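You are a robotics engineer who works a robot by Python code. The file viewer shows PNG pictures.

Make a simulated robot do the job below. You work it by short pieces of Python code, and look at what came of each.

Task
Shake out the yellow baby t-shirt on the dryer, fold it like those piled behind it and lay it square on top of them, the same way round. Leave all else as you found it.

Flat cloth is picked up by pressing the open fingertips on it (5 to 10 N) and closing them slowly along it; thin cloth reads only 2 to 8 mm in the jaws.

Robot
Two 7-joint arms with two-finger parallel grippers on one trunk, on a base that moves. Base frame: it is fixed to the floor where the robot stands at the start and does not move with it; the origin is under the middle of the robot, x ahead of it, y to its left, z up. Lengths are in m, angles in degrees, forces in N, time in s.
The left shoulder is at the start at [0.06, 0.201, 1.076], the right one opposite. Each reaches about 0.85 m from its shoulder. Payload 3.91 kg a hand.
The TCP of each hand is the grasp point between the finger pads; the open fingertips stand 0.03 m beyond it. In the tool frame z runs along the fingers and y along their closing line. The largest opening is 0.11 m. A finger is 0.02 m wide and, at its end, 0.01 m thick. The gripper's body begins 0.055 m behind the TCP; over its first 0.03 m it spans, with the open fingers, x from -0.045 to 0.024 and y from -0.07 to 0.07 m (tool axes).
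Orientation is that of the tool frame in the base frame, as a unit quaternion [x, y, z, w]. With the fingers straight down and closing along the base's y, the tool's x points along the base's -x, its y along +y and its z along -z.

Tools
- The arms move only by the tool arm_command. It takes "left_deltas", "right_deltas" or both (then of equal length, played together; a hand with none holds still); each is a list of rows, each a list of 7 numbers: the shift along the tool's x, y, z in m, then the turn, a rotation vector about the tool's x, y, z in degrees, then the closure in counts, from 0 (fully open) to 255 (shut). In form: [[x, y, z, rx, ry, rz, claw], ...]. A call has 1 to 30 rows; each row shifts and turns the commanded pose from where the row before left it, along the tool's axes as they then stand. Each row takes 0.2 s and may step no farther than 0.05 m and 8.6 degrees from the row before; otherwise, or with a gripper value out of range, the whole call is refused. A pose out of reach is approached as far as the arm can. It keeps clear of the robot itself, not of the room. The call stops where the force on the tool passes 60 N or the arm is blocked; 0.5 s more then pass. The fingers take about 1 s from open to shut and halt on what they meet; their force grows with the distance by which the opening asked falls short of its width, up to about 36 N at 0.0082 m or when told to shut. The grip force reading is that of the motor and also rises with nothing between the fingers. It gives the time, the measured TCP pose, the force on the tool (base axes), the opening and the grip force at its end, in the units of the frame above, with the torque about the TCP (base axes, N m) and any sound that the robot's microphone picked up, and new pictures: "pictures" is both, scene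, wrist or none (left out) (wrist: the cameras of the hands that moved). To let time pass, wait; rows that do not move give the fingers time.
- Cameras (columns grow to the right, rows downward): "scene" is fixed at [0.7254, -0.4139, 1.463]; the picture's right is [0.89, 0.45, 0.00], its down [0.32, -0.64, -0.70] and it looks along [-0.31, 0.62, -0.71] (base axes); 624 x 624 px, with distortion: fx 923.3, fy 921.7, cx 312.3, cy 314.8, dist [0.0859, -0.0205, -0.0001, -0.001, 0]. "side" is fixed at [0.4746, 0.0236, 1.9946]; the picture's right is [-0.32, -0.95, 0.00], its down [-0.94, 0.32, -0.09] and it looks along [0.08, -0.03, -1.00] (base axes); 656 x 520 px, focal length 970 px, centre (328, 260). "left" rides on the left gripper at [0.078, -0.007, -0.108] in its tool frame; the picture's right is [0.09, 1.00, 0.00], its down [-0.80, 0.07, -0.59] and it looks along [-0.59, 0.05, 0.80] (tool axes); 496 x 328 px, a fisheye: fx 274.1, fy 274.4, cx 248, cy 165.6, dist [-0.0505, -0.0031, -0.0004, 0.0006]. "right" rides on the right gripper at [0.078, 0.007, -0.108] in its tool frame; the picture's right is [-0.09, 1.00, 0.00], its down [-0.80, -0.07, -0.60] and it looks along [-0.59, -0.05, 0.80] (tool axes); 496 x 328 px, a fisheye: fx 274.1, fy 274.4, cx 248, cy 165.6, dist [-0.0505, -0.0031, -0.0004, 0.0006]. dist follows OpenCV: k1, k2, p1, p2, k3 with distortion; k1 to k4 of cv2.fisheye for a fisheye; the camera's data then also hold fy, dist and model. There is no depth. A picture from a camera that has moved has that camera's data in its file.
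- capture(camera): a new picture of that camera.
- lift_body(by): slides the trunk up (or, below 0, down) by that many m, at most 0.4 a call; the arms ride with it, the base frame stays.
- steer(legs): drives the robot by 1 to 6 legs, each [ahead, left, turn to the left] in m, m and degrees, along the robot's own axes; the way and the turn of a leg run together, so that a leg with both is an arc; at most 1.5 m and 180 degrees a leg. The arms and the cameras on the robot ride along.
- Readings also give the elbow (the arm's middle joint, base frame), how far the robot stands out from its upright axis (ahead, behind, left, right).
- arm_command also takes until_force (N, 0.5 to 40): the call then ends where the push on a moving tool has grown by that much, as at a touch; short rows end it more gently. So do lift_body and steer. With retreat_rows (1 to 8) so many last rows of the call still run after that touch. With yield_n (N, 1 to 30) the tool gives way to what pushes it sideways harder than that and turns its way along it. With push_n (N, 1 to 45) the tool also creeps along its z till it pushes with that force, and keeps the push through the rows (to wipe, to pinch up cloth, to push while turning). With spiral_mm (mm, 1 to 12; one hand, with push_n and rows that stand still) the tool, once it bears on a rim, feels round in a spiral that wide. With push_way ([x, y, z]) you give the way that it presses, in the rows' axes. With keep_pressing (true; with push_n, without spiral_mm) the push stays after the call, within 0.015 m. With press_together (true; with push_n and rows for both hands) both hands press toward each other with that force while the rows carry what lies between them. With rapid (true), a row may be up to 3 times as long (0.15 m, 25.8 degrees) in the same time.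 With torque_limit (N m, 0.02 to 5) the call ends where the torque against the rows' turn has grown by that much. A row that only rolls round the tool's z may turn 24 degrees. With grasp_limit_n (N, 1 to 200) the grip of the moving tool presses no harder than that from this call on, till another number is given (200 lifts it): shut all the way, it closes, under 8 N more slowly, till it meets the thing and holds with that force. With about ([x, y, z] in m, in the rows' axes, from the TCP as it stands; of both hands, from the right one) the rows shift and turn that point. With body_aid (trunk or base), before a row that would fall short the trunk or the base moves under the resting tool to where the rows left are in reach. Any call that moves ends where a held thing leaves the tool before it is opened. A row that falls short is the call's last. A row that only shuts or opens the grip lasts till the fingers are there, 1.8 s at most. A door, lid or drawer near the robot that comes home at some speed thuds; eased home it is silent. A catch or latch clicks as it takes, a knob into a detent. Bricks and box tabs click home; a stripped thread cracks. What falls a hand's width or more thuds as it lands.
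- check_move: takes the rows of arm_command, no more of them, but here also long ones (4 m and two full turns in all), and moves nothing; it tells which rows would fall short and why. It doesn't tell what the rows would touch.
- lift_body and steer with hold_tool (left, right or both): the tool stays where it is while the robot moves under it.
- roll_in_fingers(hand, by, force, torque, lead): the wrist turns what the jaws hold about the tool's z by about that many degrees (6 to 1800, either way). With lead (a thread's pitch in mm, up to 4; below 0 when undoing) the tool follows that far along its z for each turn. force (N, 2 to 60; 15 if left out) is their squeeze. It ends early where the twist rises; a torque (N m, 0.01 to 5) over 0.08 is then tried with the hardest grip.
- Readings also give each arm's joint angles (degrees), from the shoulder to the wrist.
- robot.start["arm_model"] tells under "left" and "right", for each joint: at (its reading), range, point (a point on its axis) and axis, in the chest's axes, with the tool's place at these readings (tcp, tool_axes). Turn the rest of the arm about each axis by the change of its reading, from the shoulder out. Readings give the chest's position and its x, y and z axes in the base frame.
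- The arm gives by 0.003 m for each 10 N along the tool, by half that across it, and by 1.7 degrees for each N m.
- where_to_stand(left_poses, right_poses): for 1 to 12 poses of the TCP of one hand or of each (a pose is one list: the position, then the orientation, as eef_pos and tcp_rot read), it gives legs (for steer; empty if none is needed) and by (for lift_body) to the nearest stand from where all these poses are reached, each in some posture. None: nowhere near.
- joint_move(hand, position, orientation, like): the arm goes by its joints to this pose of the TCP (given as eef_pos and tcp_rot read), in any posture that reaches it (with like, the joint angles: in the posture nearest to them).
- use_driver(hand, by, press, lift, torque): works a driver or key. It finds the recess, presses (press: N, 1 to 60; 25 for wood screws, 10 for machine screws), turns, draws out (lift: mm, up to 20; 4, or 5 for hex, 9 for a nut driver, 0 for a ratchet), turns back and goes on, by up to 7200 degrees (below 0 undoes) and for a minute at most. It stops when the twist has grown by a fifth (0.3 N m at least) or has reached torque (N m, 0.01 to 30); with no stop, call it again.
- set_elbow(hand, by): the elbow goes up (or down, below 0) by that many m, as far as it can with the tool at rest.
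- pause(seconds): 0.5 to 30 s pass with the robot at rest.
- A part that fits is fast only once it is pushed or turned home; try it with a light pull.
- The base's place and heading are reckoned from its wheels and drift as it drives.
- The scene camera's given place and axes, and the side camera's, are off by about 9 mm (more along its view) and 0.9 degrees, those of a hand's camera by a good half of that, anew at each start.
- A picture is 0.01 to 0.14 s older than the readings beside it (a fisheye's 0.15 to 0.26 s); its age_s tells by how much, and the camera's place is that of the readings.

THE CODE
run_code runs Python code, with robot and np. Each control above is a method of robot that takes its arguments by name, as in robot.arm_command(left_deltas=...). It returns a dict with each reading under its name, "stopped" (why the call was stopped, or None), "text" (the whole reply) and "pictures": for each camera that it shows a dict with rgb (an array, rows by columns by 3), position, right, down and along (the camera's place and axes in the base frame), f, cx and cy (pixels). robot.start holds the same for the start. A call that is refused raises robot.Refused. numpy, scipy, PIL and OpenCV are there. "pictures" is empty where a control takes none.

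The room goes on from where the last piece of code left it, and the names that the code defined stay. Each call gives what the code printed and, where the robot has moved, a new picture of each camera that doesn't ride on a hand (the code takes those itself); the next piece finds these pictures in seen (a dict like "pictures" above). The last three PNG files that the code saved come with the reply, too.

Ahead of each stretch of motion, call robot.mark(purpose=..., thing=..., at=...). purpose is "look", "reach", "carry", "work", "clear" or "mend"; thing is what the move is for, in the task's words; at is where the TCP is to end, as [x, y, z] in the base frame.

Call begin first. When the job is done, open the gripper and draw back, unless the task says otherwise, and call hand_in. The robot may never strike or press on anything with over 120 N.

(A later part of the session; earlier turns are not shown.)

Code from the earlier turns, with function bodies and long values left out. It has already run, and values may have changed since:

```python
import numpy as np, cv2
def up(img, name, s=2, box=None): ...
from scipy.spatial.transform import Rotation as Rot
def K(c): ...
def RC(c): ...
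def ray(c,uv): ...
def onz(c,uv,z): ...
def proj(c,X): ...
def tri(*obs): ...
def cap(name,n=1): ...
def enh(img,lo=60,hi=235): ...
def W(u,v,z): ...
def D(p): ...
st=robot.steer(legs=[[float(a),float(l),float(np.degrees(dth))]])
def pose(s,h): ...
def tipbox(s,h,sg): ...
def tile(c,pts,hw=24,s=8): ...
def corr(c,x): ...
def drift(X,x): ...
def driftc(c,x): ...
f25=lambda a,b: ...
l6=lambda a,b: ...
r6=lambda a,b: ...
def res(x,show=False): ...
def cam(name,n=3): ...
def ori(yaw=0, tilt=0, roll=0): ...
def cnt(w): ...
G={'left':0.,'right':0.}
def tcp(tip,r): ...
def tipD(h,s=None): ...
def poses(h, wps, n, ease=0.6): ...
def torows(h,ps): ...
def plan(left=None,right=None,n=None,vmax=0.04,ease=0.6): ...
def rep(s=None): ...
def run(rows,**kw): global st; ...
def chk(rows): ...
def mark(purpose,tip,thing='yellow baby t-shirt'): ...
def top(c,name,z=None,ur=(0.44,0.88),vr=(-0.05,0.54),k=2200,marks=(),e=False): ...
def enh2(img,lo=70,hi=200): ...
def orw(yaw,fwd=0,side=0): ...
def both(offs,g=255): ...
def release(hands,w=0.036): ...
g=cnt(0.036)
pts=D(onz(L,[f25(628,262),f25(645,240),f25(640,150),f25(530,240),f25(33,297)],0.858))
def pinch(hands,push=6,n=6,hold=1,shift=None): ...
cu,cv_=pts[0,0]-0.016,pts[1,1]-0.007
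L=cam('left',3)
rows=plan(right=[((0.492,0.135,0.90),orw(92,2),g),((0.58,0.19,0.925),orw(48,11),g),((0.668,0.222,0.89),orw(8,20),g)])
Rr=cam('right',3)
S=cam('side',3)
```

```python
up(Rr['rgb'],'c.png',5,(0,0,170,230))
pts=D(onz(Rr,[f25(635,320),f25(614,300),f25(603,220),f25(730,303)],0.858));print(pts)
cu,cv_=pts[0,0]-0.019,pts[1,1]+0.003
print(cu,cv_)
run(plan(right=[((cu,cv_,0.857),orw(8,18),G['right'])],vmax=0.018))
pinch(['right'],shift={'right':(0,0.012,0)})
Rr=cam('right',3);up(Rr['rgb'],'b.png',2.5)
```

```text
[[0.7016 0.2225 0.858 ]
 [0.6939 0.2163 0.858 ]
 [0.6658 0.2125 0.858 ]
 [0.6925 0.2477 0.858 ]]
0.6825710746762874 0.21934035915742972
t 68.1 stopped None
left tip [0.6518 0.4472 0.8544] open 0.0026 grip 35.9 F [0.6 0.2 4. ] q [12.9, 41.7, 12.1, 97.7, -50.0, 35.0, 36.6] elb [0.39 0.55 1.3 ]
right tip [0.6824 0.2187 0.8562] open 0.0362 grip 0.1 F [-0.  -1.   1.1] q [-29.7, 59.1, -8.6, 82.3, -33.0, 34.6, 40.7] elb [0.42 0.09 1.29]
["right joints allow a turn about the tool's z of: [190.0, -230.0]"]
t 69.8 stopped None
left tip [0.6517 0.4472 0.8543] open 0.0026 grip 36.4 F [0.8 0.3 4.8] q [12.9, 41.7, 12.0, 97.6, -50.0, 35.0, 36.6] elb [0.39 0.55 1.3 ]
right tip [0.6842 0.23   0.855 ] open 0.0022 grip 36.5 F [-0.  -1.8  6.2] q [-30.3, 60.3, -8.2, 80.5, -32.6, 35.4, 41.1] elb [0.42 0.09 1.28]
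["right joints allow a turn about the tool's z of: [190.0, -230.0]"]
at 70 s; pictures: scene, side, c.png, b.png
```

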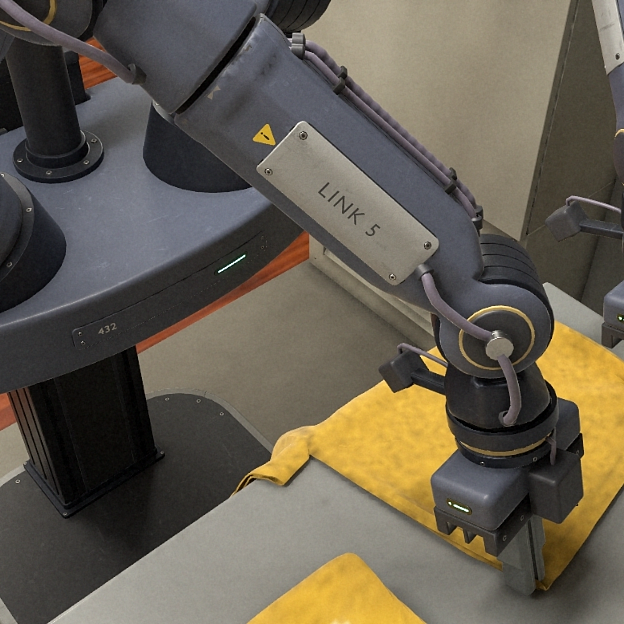

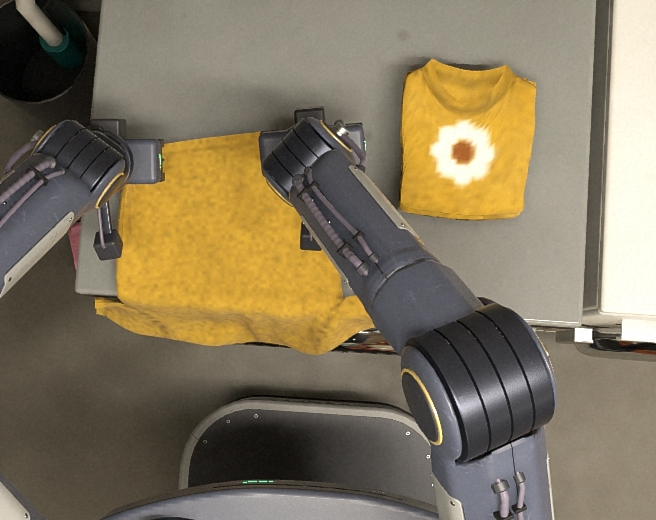

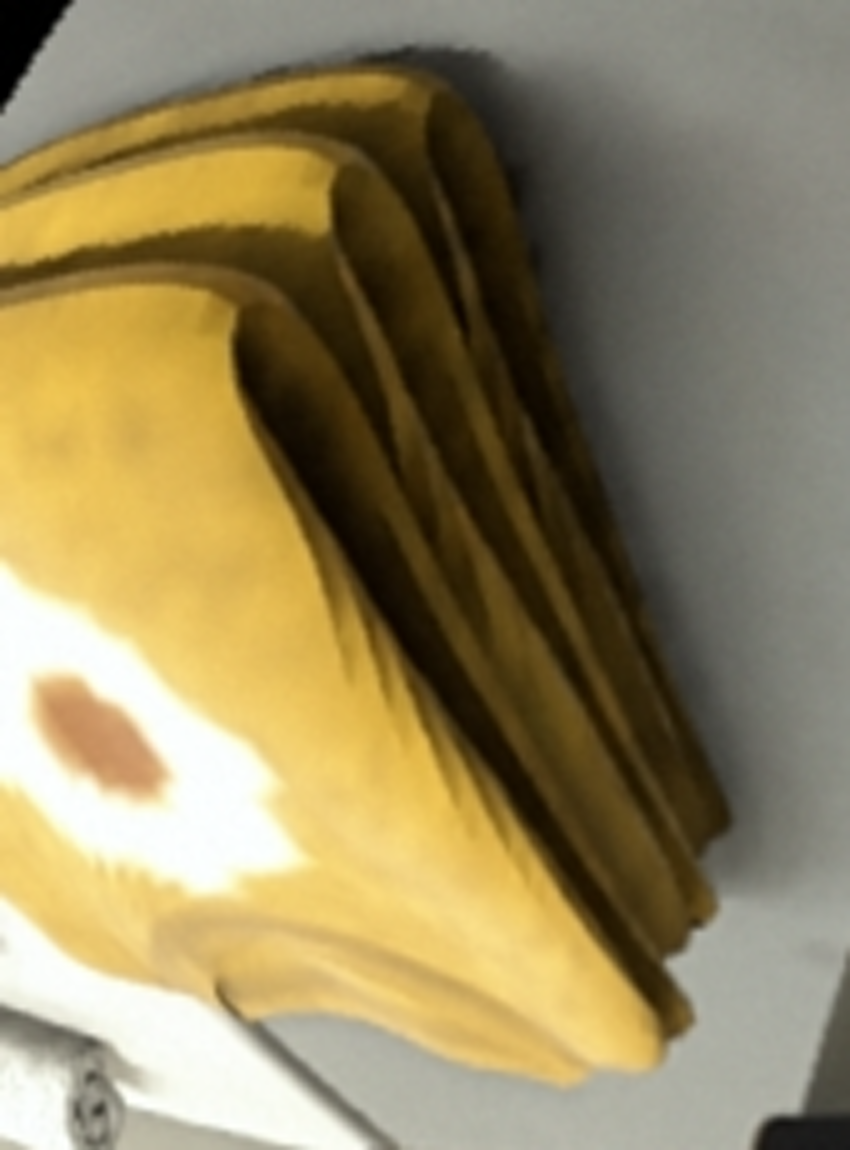

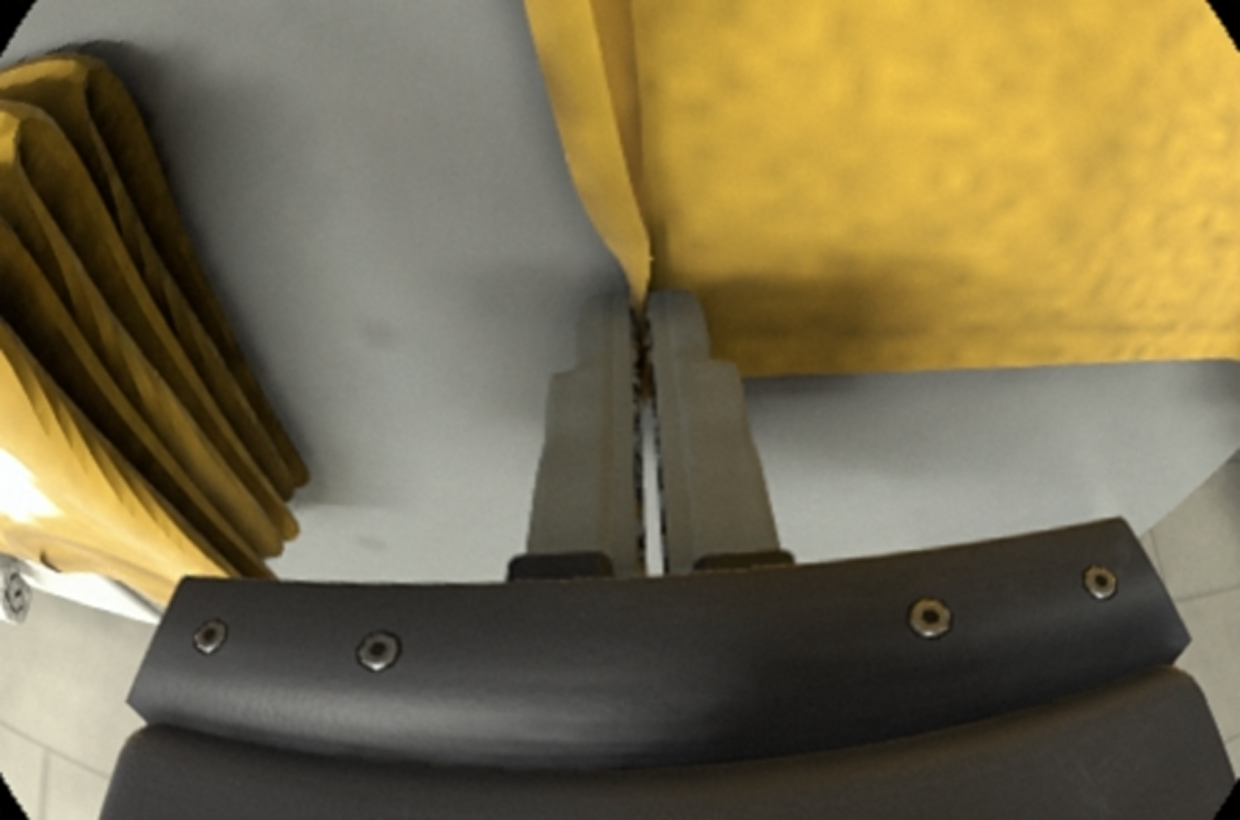

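```python
rows=plan(right=[((0.705,0.229,0.866),orw(6,20),255,0.18),((0.828,0.228,0.864),orw(1,28),255,1)],
          left=[((0.68,0.448,0.866),orw(3,16),255,0.18),((0.822,0.448,0.864),orw(0,24),255,1)],vmax=0.02,ease=0.5)
r=robot.check_move(**rows);print(r['text'])
if 'every row is in reach' in r['text']:
    mark('work',(0.828,0.228,0.864))
    run(rows)
    L=cam('left',3);up(L['rgb'],'b.png',2);Rr=cam('right',3);up(Rr['rgb'],'c.png',2)
    S=cam('side',3);top(S,'a.png',z=0.856,vr=(0.0,0.58))
```

```text
every row is in reach
t 73.3 stopped None
left tip [0.8227 0.4465 0.8627] open 0.0026 grip 36.1 F [ 0.2 -0.   0.2] q [10.9, 59.8, 15.5, 61.6, -47.3, 41.0, 21.3] elb [0.45 0.52 1.22]
right tip [0.8279 0.2288 0.8617] open 0.0022 grip 36.0 F [-0.1 -0.7 -0.5] q [-23.9, 74.7, -8.4, 48.6, -30.5, 40.7, 37.0] elb [0.46 0.1  1.2 ]
["left joints allow a turn about the tool's z of: [200.0, -200.0]", "right joints allow a turn about the tool's z of: [160.0, -220.0]"]
at 73 s; pictures: scene, side, b.png, c.png, a.png
```

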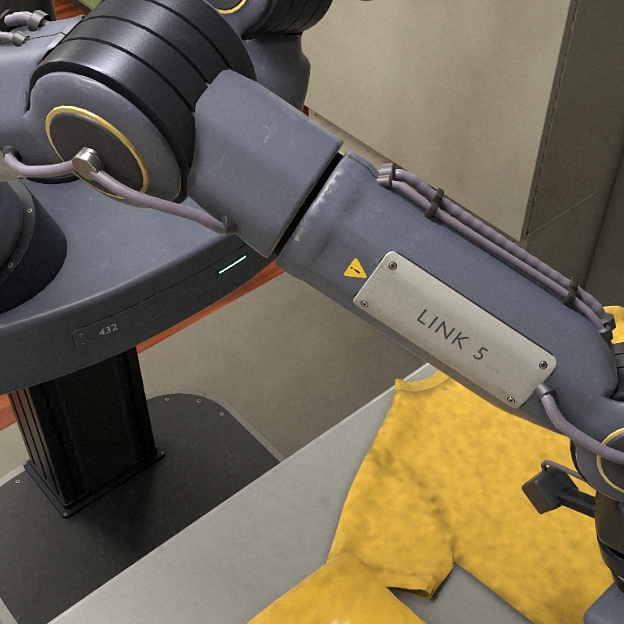

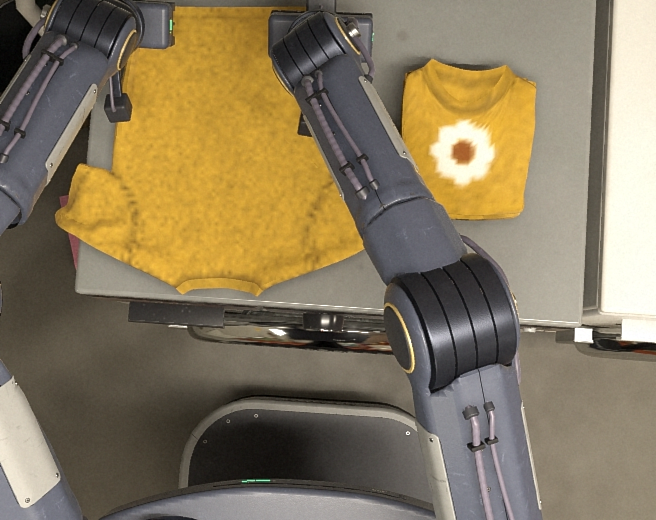

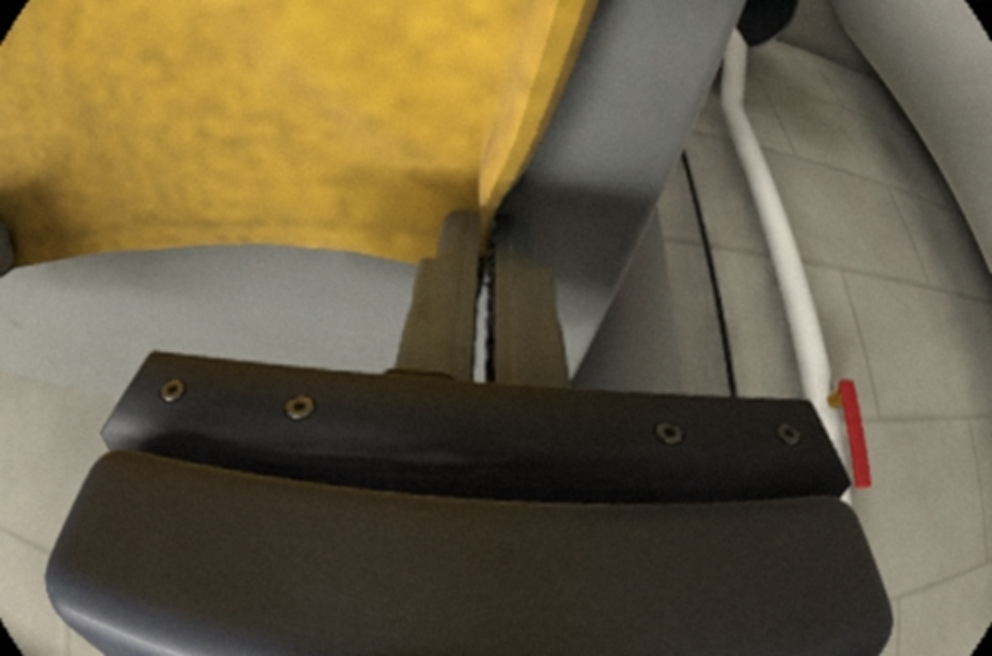

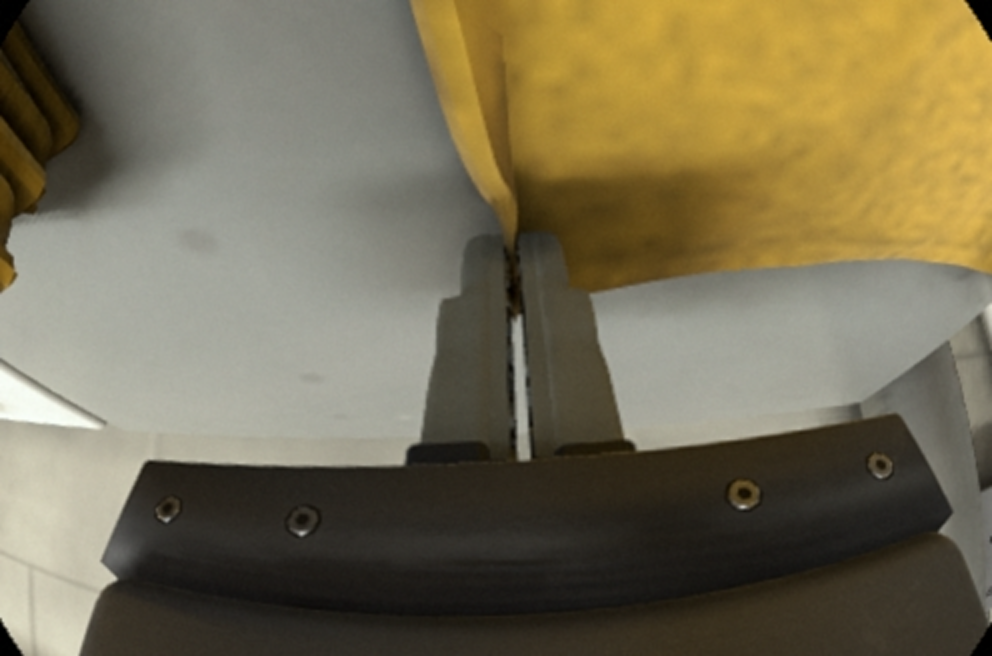

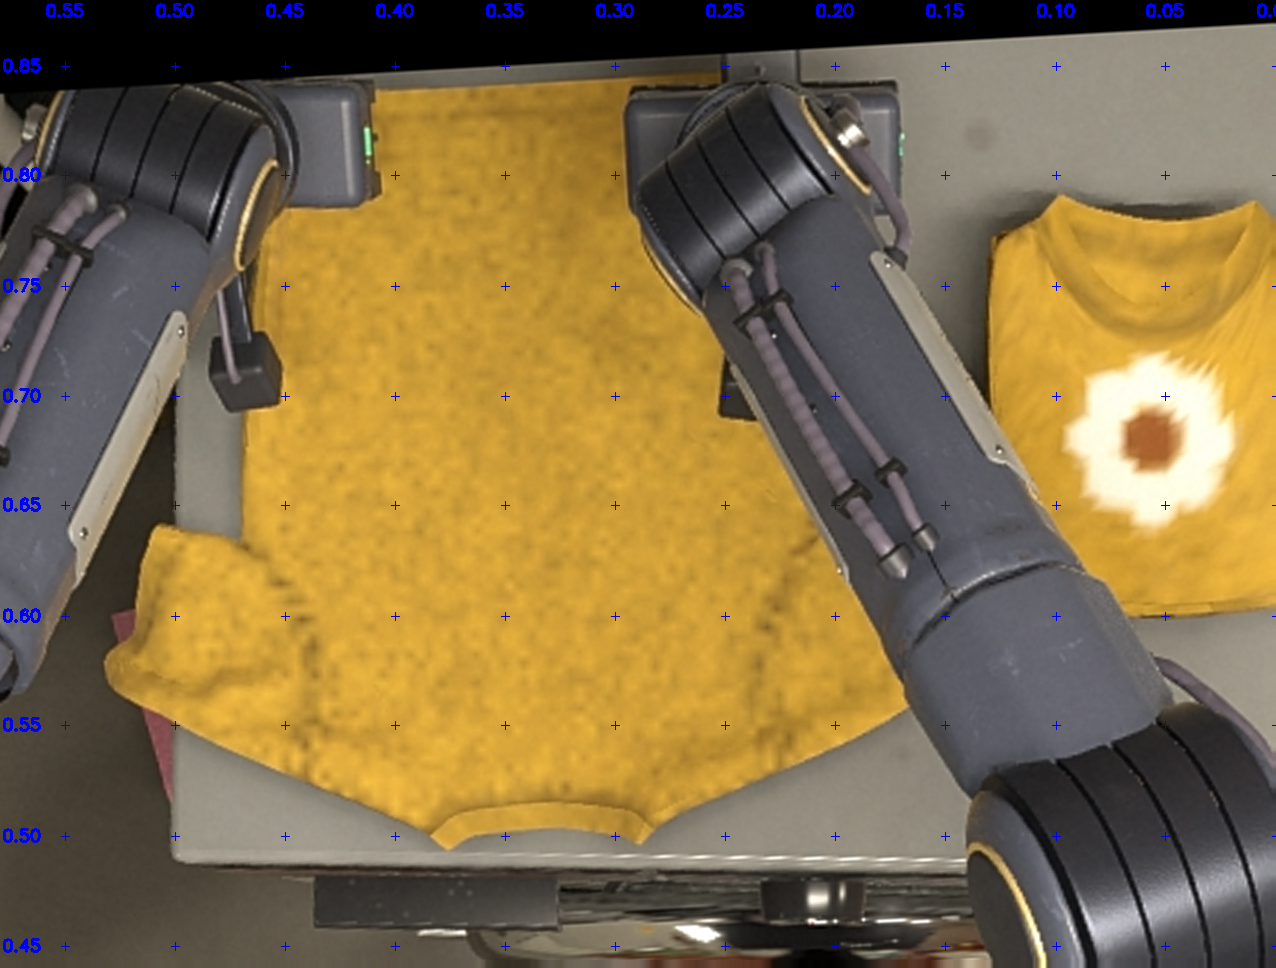

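```python
def longrows(h,wps): return torows(h,[(tcp(p,r),r,g) for p,r,g in wps])
def lchk(left,right):
    t=robot.check_move(left_deltas=longrows('left',left),right_deltas=longrows('right',right))['text'];print(t);return t
Lh=(tuple(tipD('left')),pose(st,'left')[1],255); Rh=(tuple(tipD('right')),pose(st,'right')[1],255)
for tilt in (30,40,50):
    print('left side, tilt',tilt)
    lchk([Lh]*4+[((0.823,0.43,0.885),orw(0,24,0),255),((0.823,0.405,0.895),orw(0,24,0),255),((0.823,0.365,0.87),orw(0,24,10),255)],
     [((0.80,0.228,0.92),orw(0,28),170),((0.60,0.33,0.91),orw(0,tilt),170),((0.575,0.50,0.88),orw(0,tilt),170),((0.575,0.505,0.856),orw(0,tilt),170),
      ((0.575,0.47,0.90),orw(0,tilt,15),255),((0.575,0.405,0.92),orw(0,tilt,30),255),((0.575,0.305,0.87),orw(0,tilt-10,40),255)])
    print('right side, tilt',tilt)
    lchk([((0.80,0.448,0.92),orw(0,28),170),((0.60,0.33,0.91),orw(0,tilt),170),((0.58,0.165,0.88),orw(0,tilt),170),((0.585,0.158,0.856),orw(0,tilt),170),
      ((0.585,0.20,0.90),orw(0,tilt,-15),255),((0.585,0.265,0.92),orw(0,tilt,-30),255),((0.585,0.365,0.87),orw(0,tilt-10,-40),255)],
      [Rh]*4+[((0.828,0.245,0.885),orw(0,28,0),255),((0.828,0.265,0.895),orw(0,30,0),255),((0.828,0.305,0.87),orw(0,30,10),255)])
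C=cam('scene',4);up(C['rgb'],'a.png',6,(290,480,480,624))
up(S['rgb'],'b.png',7,(40,140,180,280))
```

```text
left side, tilt 30
every row is in reach
right side, tilt 30
every row is in reach
left side, tilt 40
every row is in reach
right side, tilt 40
every row is in reach
left side, tilt 50
every row is in reach
right side, tilt 50
every row is in reach
at 73 s; pictures: scene, side, a.png, b.png
```

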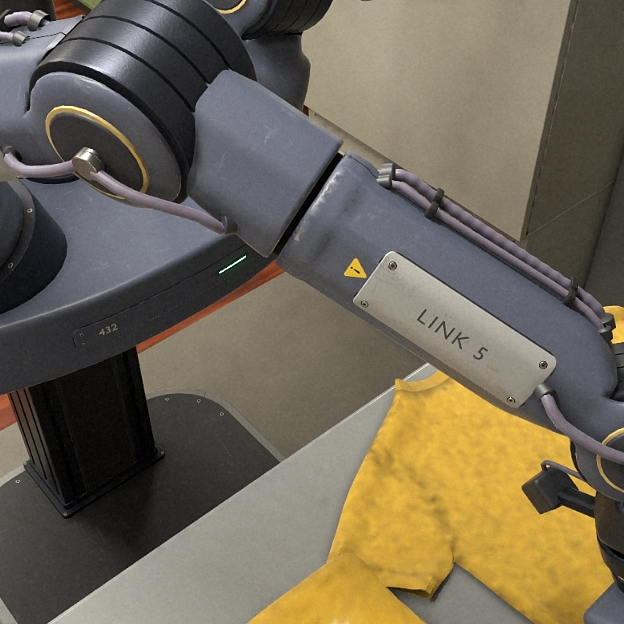

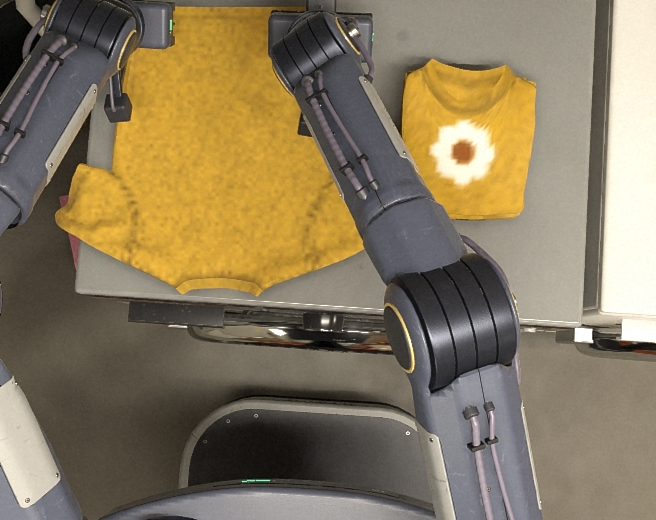

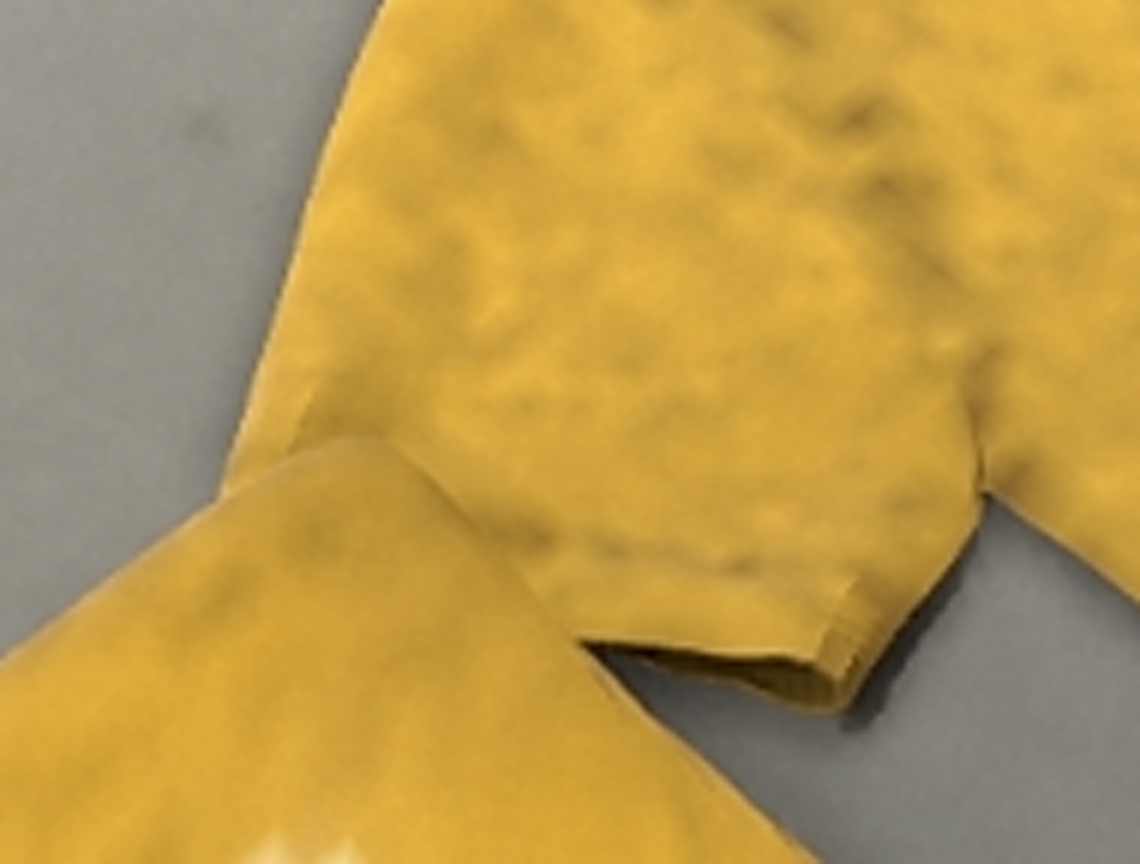

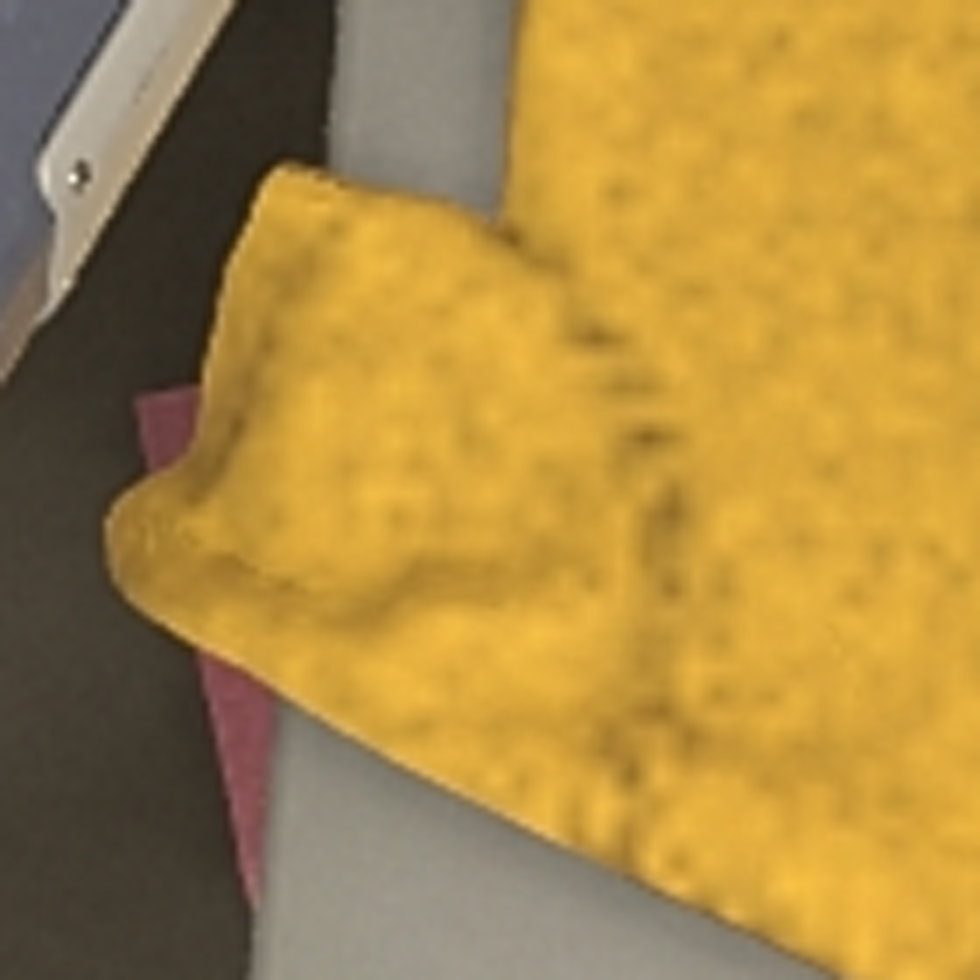

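```python
print('deliberate overlap:');lchk([Lh]*2,[((0.80,0.33,0.90),orw(0,28),255),((0.823,0.44,0.87),orw(0,28),255)])
print('vertical hand under the arm:');lchk([Lh]*3,[((0.60,0.25,0.90),orw(0,10),255),((0.58,0.40,0.88),orw(0,0),255),((0.58,0.50,0.86),orw(0,0),255)])
AM=robot.start['arm_model']
def chain(h,q,s=None):
    s=s or st;m=AM[h];R=Rot.identity();t=np.zeros(3);pts=[]
    for i in range(7):
        p=np.array(m['point'][i]);a=np.array(m['axis'][i]);a/=np.linalg.norm(a)
        pts.append(R.apply(p)+t)
        r=Rot.from_rotvec(a*np.radians(q[i]-m['at'][i])); t=R.apply(p-r.apply(p))+t; R=R*r
    pts.append(R.apply(m['tcp'])+t)
    CA=np.array(s['chest axes']);
    return D(np.array(pts)@CA.T+s['chest position'])
for h in('left','right'): print(chain(h,st[h+'_joint angles']),D(st[h+'_eef_pos']))
```

```text
deliberate overlap:
right hand would fall short: row 2 (row 2: the arm would meet the other arm; short by 0.091 m and 0.0 degrees; no clear posture reaches the last pose from here; it does with the base 0.071 m ahead and 0.071 to the left; with body_aid the robot looks for a place from which the rows are in reach)
vertical hand under the arm:
right hand would fall short: row 3 (row 3: the arm would meet the other arm; short by 0.091 m and 0.0 degrees; the last pose is in reach with the trunk moved by 0.05 m; with body_aid the robot looks for a place from which the rows are in reach)
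[[0.0463 0.3587 0.9245]
 [0.0068 0.3974 1.0757]
 [0.0444 0.4814 1.1183]
 [0.132  0.6773 1.2179]
 [0.2103 0.7216 1.1746]
 [0.3765 0.8159 1.0824]
 [0.3971 0.8364 1.0187]
 [0.4366 0.8758 0.8958]] [0.8104 0.4466 0.8901]
[[0.2525 0.1514 0.9245]
 [0.2908 0.1117 1.0758]
 [0.3344 0.1946 1.115 ]
 [0.4358 0.3878 1.2064]
 [0.4644 0.4737 1.1641]
 [0.5249 0.6561 1.0744]
 [0.5483 0.6798 1.0128]
 [0.5937 0.7254 0.8941]] [0.8138 0.2288 0.8882]
at 73 s; pictures: scene, side
```

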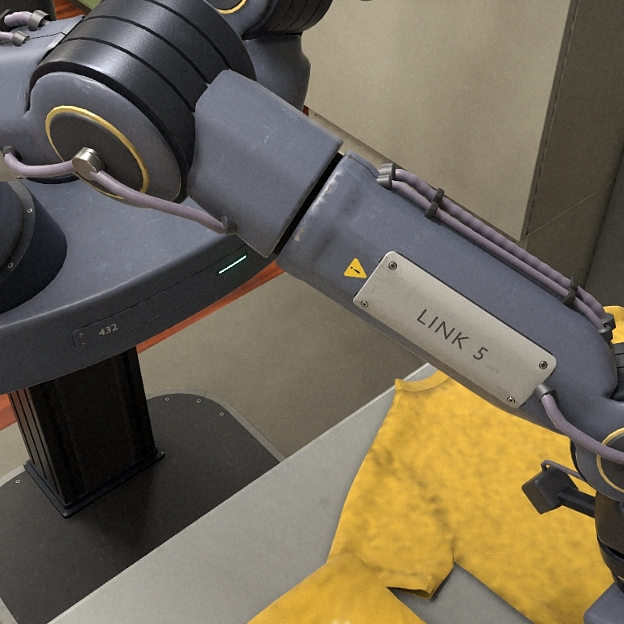

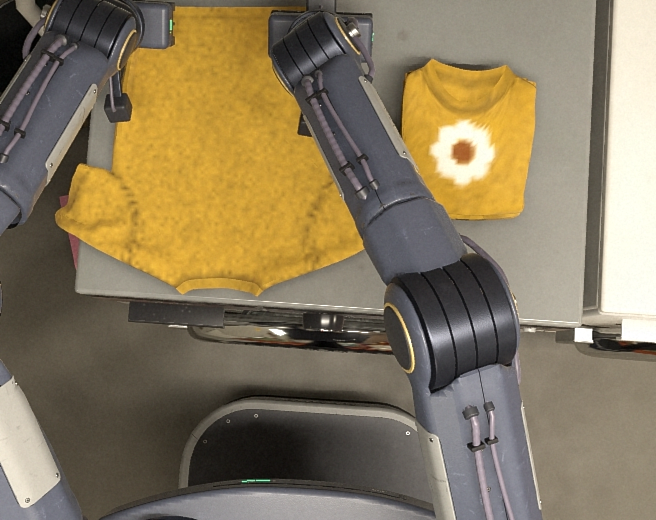

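```python
mark('clear',(0.82,0.228,0.9))
release(['right'],0.03)
g=cnt(0.048)
rows=plan(right=[((0.805,0.228,0.90),orw(0,28),cnt(0.032)),((0.66,0.29,0.92),orw(0,32),g),((0.595,0.42,0.90),orw(0,34),g),((0.59,0.512,0.878),orw(0,34),g)],vmax=0.045)
r=robot.check_move(**rows);print(r['text'])
if 'every row is in reach' in r['text']:
    mark('reach',(0.59,0.512,0.856))
    run(rows)
    Rr=cam('right',3);up(Rr['rgb'],'c.png',2.5)
    S=cam('side',3);top(S,'a.png',z=0.856,vr=(0.0,0.58))
```

```text
t 74.6 stopped None
left tip [0.8226 0.4466 0.8627] open 0.0026 grip 35.4 F [ 0.2 -0.1  0.1] q [10.9, 59.8, 15.5, 61.6, -47.3, 41.0, 21.3] elb [0.45 0.52 1.22]
right tip [0.8274 0.2289 0.8619] open 0.0304 grip 0.2 F [ 0.6 -0.6  0.2] q [-23.9, 74.6, -8.4, 48.7, -30.5, 40.7, 37.0] elb [0.46 0.1  1.2 ]
["right joints allow a turn about the tool's z of: [160.0, -220.0]"]
every row is in reach
t 78.2 stopped None
left tip [0.8225 0.4467 0.8627] open 0.0026 grip 36.1 F [ 0.6 -0.3  0. ] q [10.8, 59.9, 15.4, 61.4, -47.3, 41.0, 21.3] elb [0.45 0.52 1.22]
right tip [0.59   0.5129 0.8766] open 0.0462 grip 0.1 F [-0.3 -0.3  0.2] q [-64.9, 82.8, -14.3, 53.6, -33.8, 49.0, 80.4] elb [0.31 0.28 1.22]
["right joints allow a turn about the tool's z of: [0.0, -260.0]"]
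at 78 s; pictures: scene, side, c.png, a.png
```

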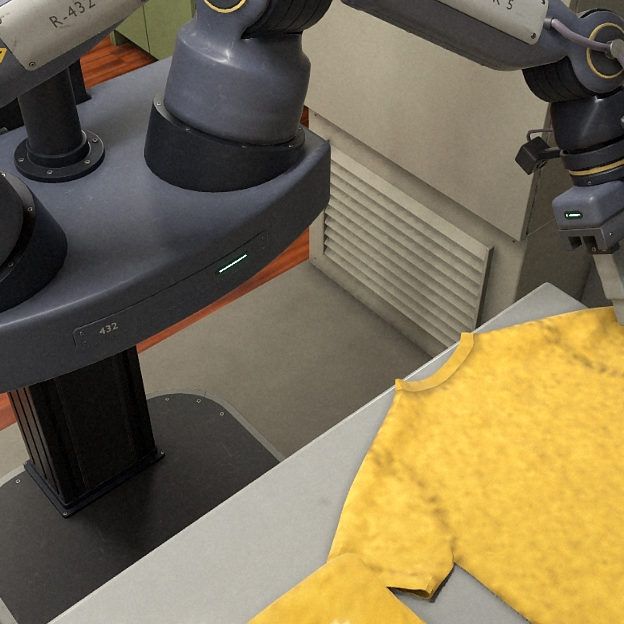

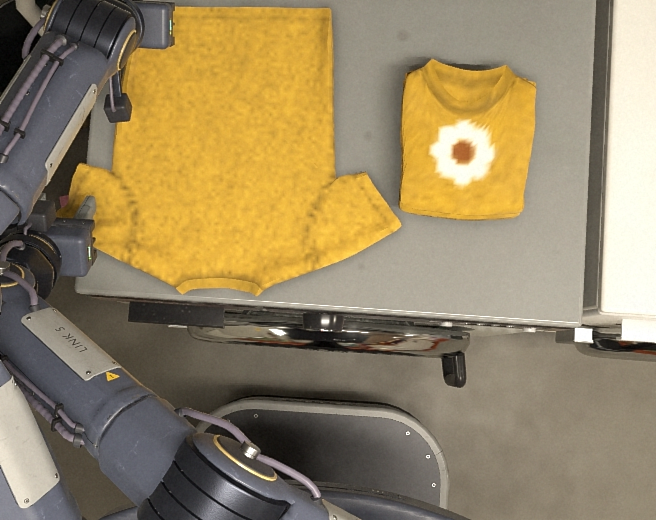

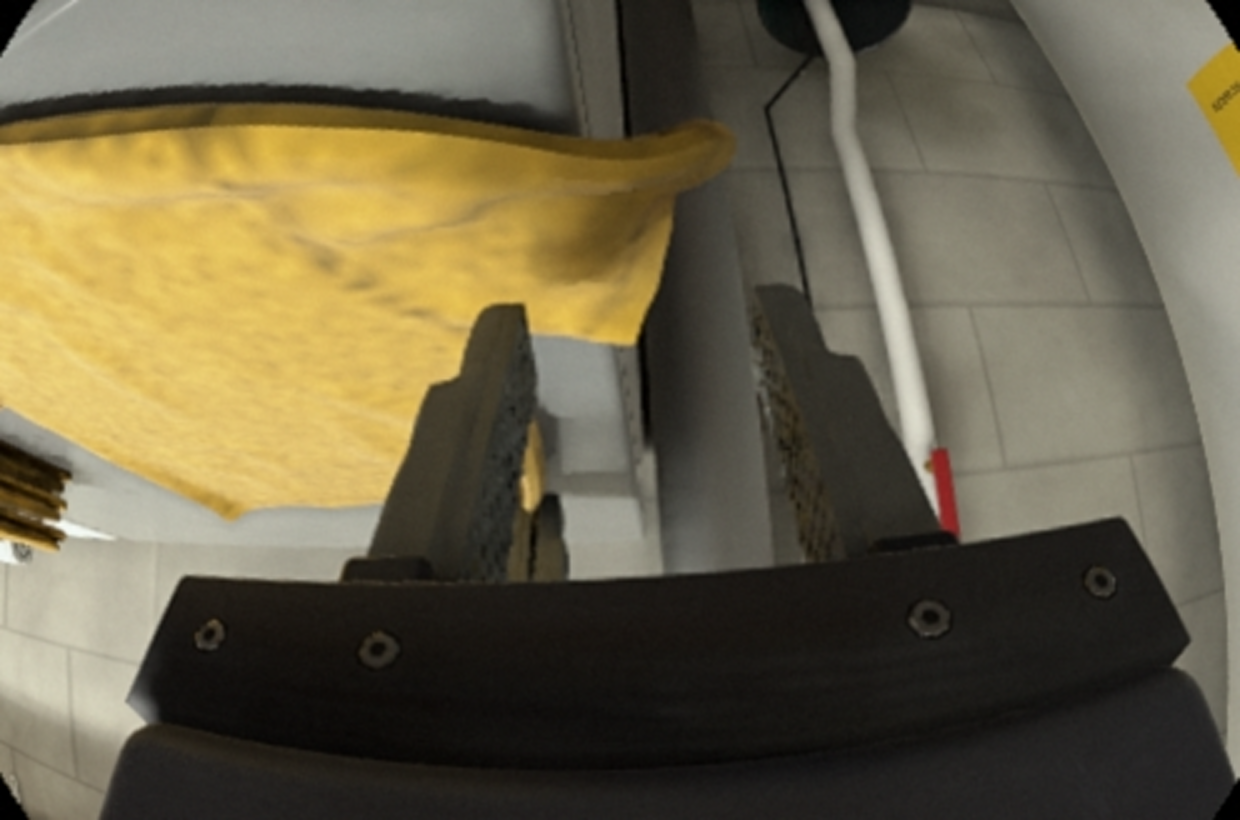

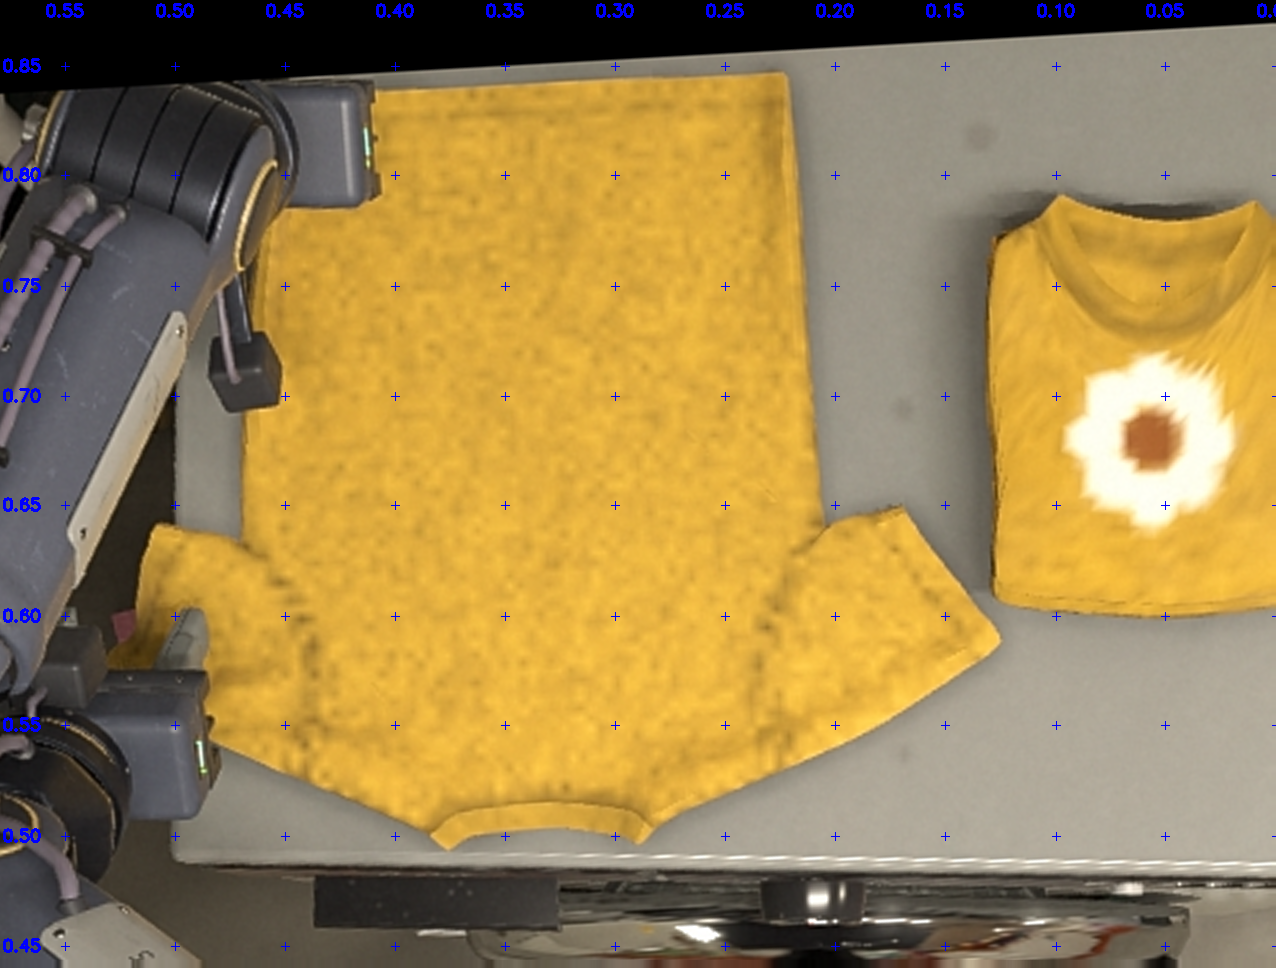

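```python
X,e=tri((S,np.array((56,217))),(Rr,np.array(f25(735,148))));print('top corner',D(X),e)
X,e=tri((S,np.array((78.5,163.5))),(Rr,np.array(f25(635,344))));print('low corner',D(X),e)
X,e=tri((S,np.array((68,202))),(Rr,np.array(f25(672,210))));print('mid',D(X),e)
print('table edge',D(onz(Rr,[f25(578,130),f25(612,350),f25(562,10)],0.85)))
mark('reach',(0.61,0.49,0.856))
rows=plan(right=[((0.612,0.508,0.857),orw(0,33,-4),G['right'])],vmax=0.016)
r=robot.check_move(**rows);print(r['text'])
if 'every row is in reach' in r['text']:
    run(rows)
    Rr=cam('right',3);up(Rr['rgb'],'c.png',2.5)
```

```text
top corner [0.5782 0.5364 0.8381] [array([-0.3, -0. ]), array([-0.6, -0.1])]
low corner [0.6411 0.5097 0.8559] [array([-0.1, -0. ]), array([-0.1, -0. ])]
mid [0.5965 0.5221 0.8416] [array([0.1, 0. ]), array([0.2, 0. ])]
table edge [[0.5563 0.504  0.85  ]
 [0.6568 0.5021 0.85  ]
 [0.5267 0.505  0.85  ]]
every row is in reach
t 79.1 stopped None
left tip [0.8224 0.4468 0.8628] open 0.0026 grip 36.2 F [ 0.3 -0.2  0.1] q [10.8, 59.9, 15.4, 61.4, -47.3, 41.0, 21.3] elb [0.45 0.52 1.22]
right tip [0.6131 0.5082 0.857 ] open 0.0462 grip 0.0 F [-0.2 -0.3 -0.1] q [-61.5, 88.3, -13.6, 44.4, -33.2, 54.4, 75.7] elb [0.33 0.29 1.19]
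["right joints allow a turn about the tool's z of: [110.0, -250.0]"]
at 79 s; pictures: scene, side, c.png
```

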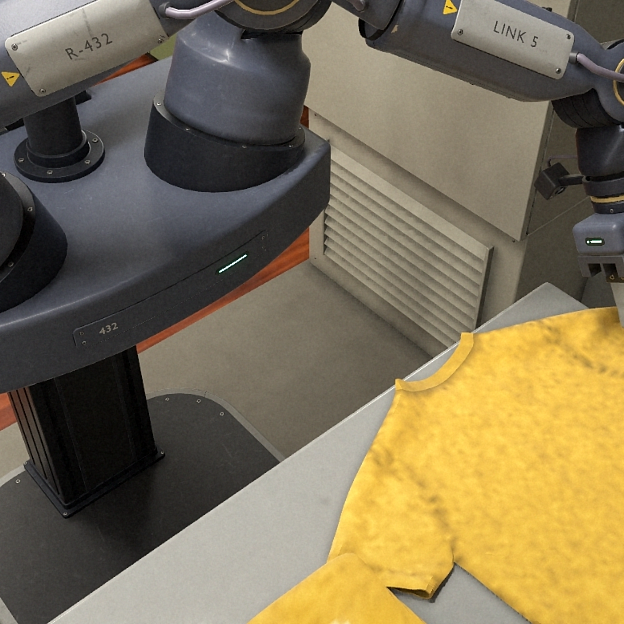

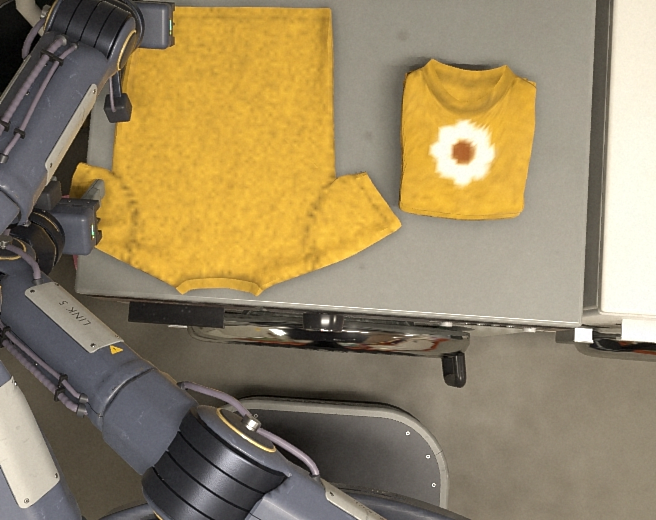

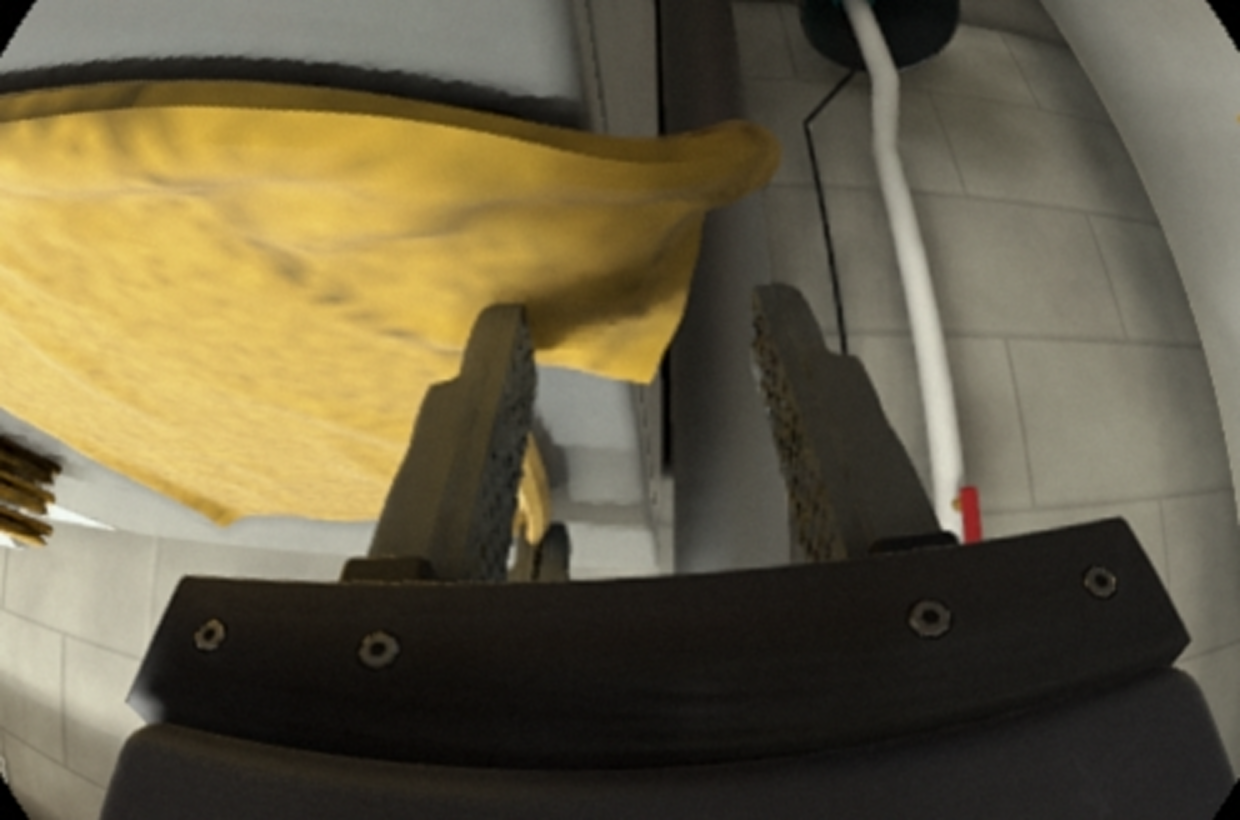

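```python
def pinch(hands,push=6,n=6,hold=1,shift=None,vert=False):
    shift=shift or {}
    rows={}
    for h in hands:
        d=pose(st,h)[1].inv().apply(W(*shift.get(h,(0,0,-0.0006))))/n
        rows[h+'_deltas']=[[0,0,0,0,0,0,G[h]]]+[[float(d[0]),float(d[1]),float(d[2]),0,0,0,float(round(g))] for g in np.linspace(G[h],255,n+1)[1:]]+[[0,0,0,0,0,0,255.]]*hold
    kw={'push_way':[float(x) for x in pose(st,hands[0])[1].inv().apply([0,0,-1])]} if vert else {}
    return run(rows,push_n=push,**kw)
pinch(['right'],shift={'right':(0,-0.019,0)},vert=True,n=8)
Rr=cam('right',3);up(Rr['rgb'],'c.png',2.5)
```

```text
t 81.4 stopped None
left tip [0.8225 0.4467 0.8627] open 0.0026 grip 35.9 F [ 0.6 -0.1  0.2] q [10.8, 60.0, 15.4, 61.3, -47.3, 41.0, 21.3] elb [0.45 0.52 1.22]
right tip [0.6134 0.4908 0.8572] open 0.0018 grip 32.8 F [-0.1 -0.2  6.7] q [-61.8, 85.3, -14.7, 51.0, -34.0, 50.6, 77.0] elb [0.32 0.28 1.2 ]
["right joints allow a turn about the tool's z of: [110.0, -260.0]"]
at 81 s; pictures: scene, side, c.png
```

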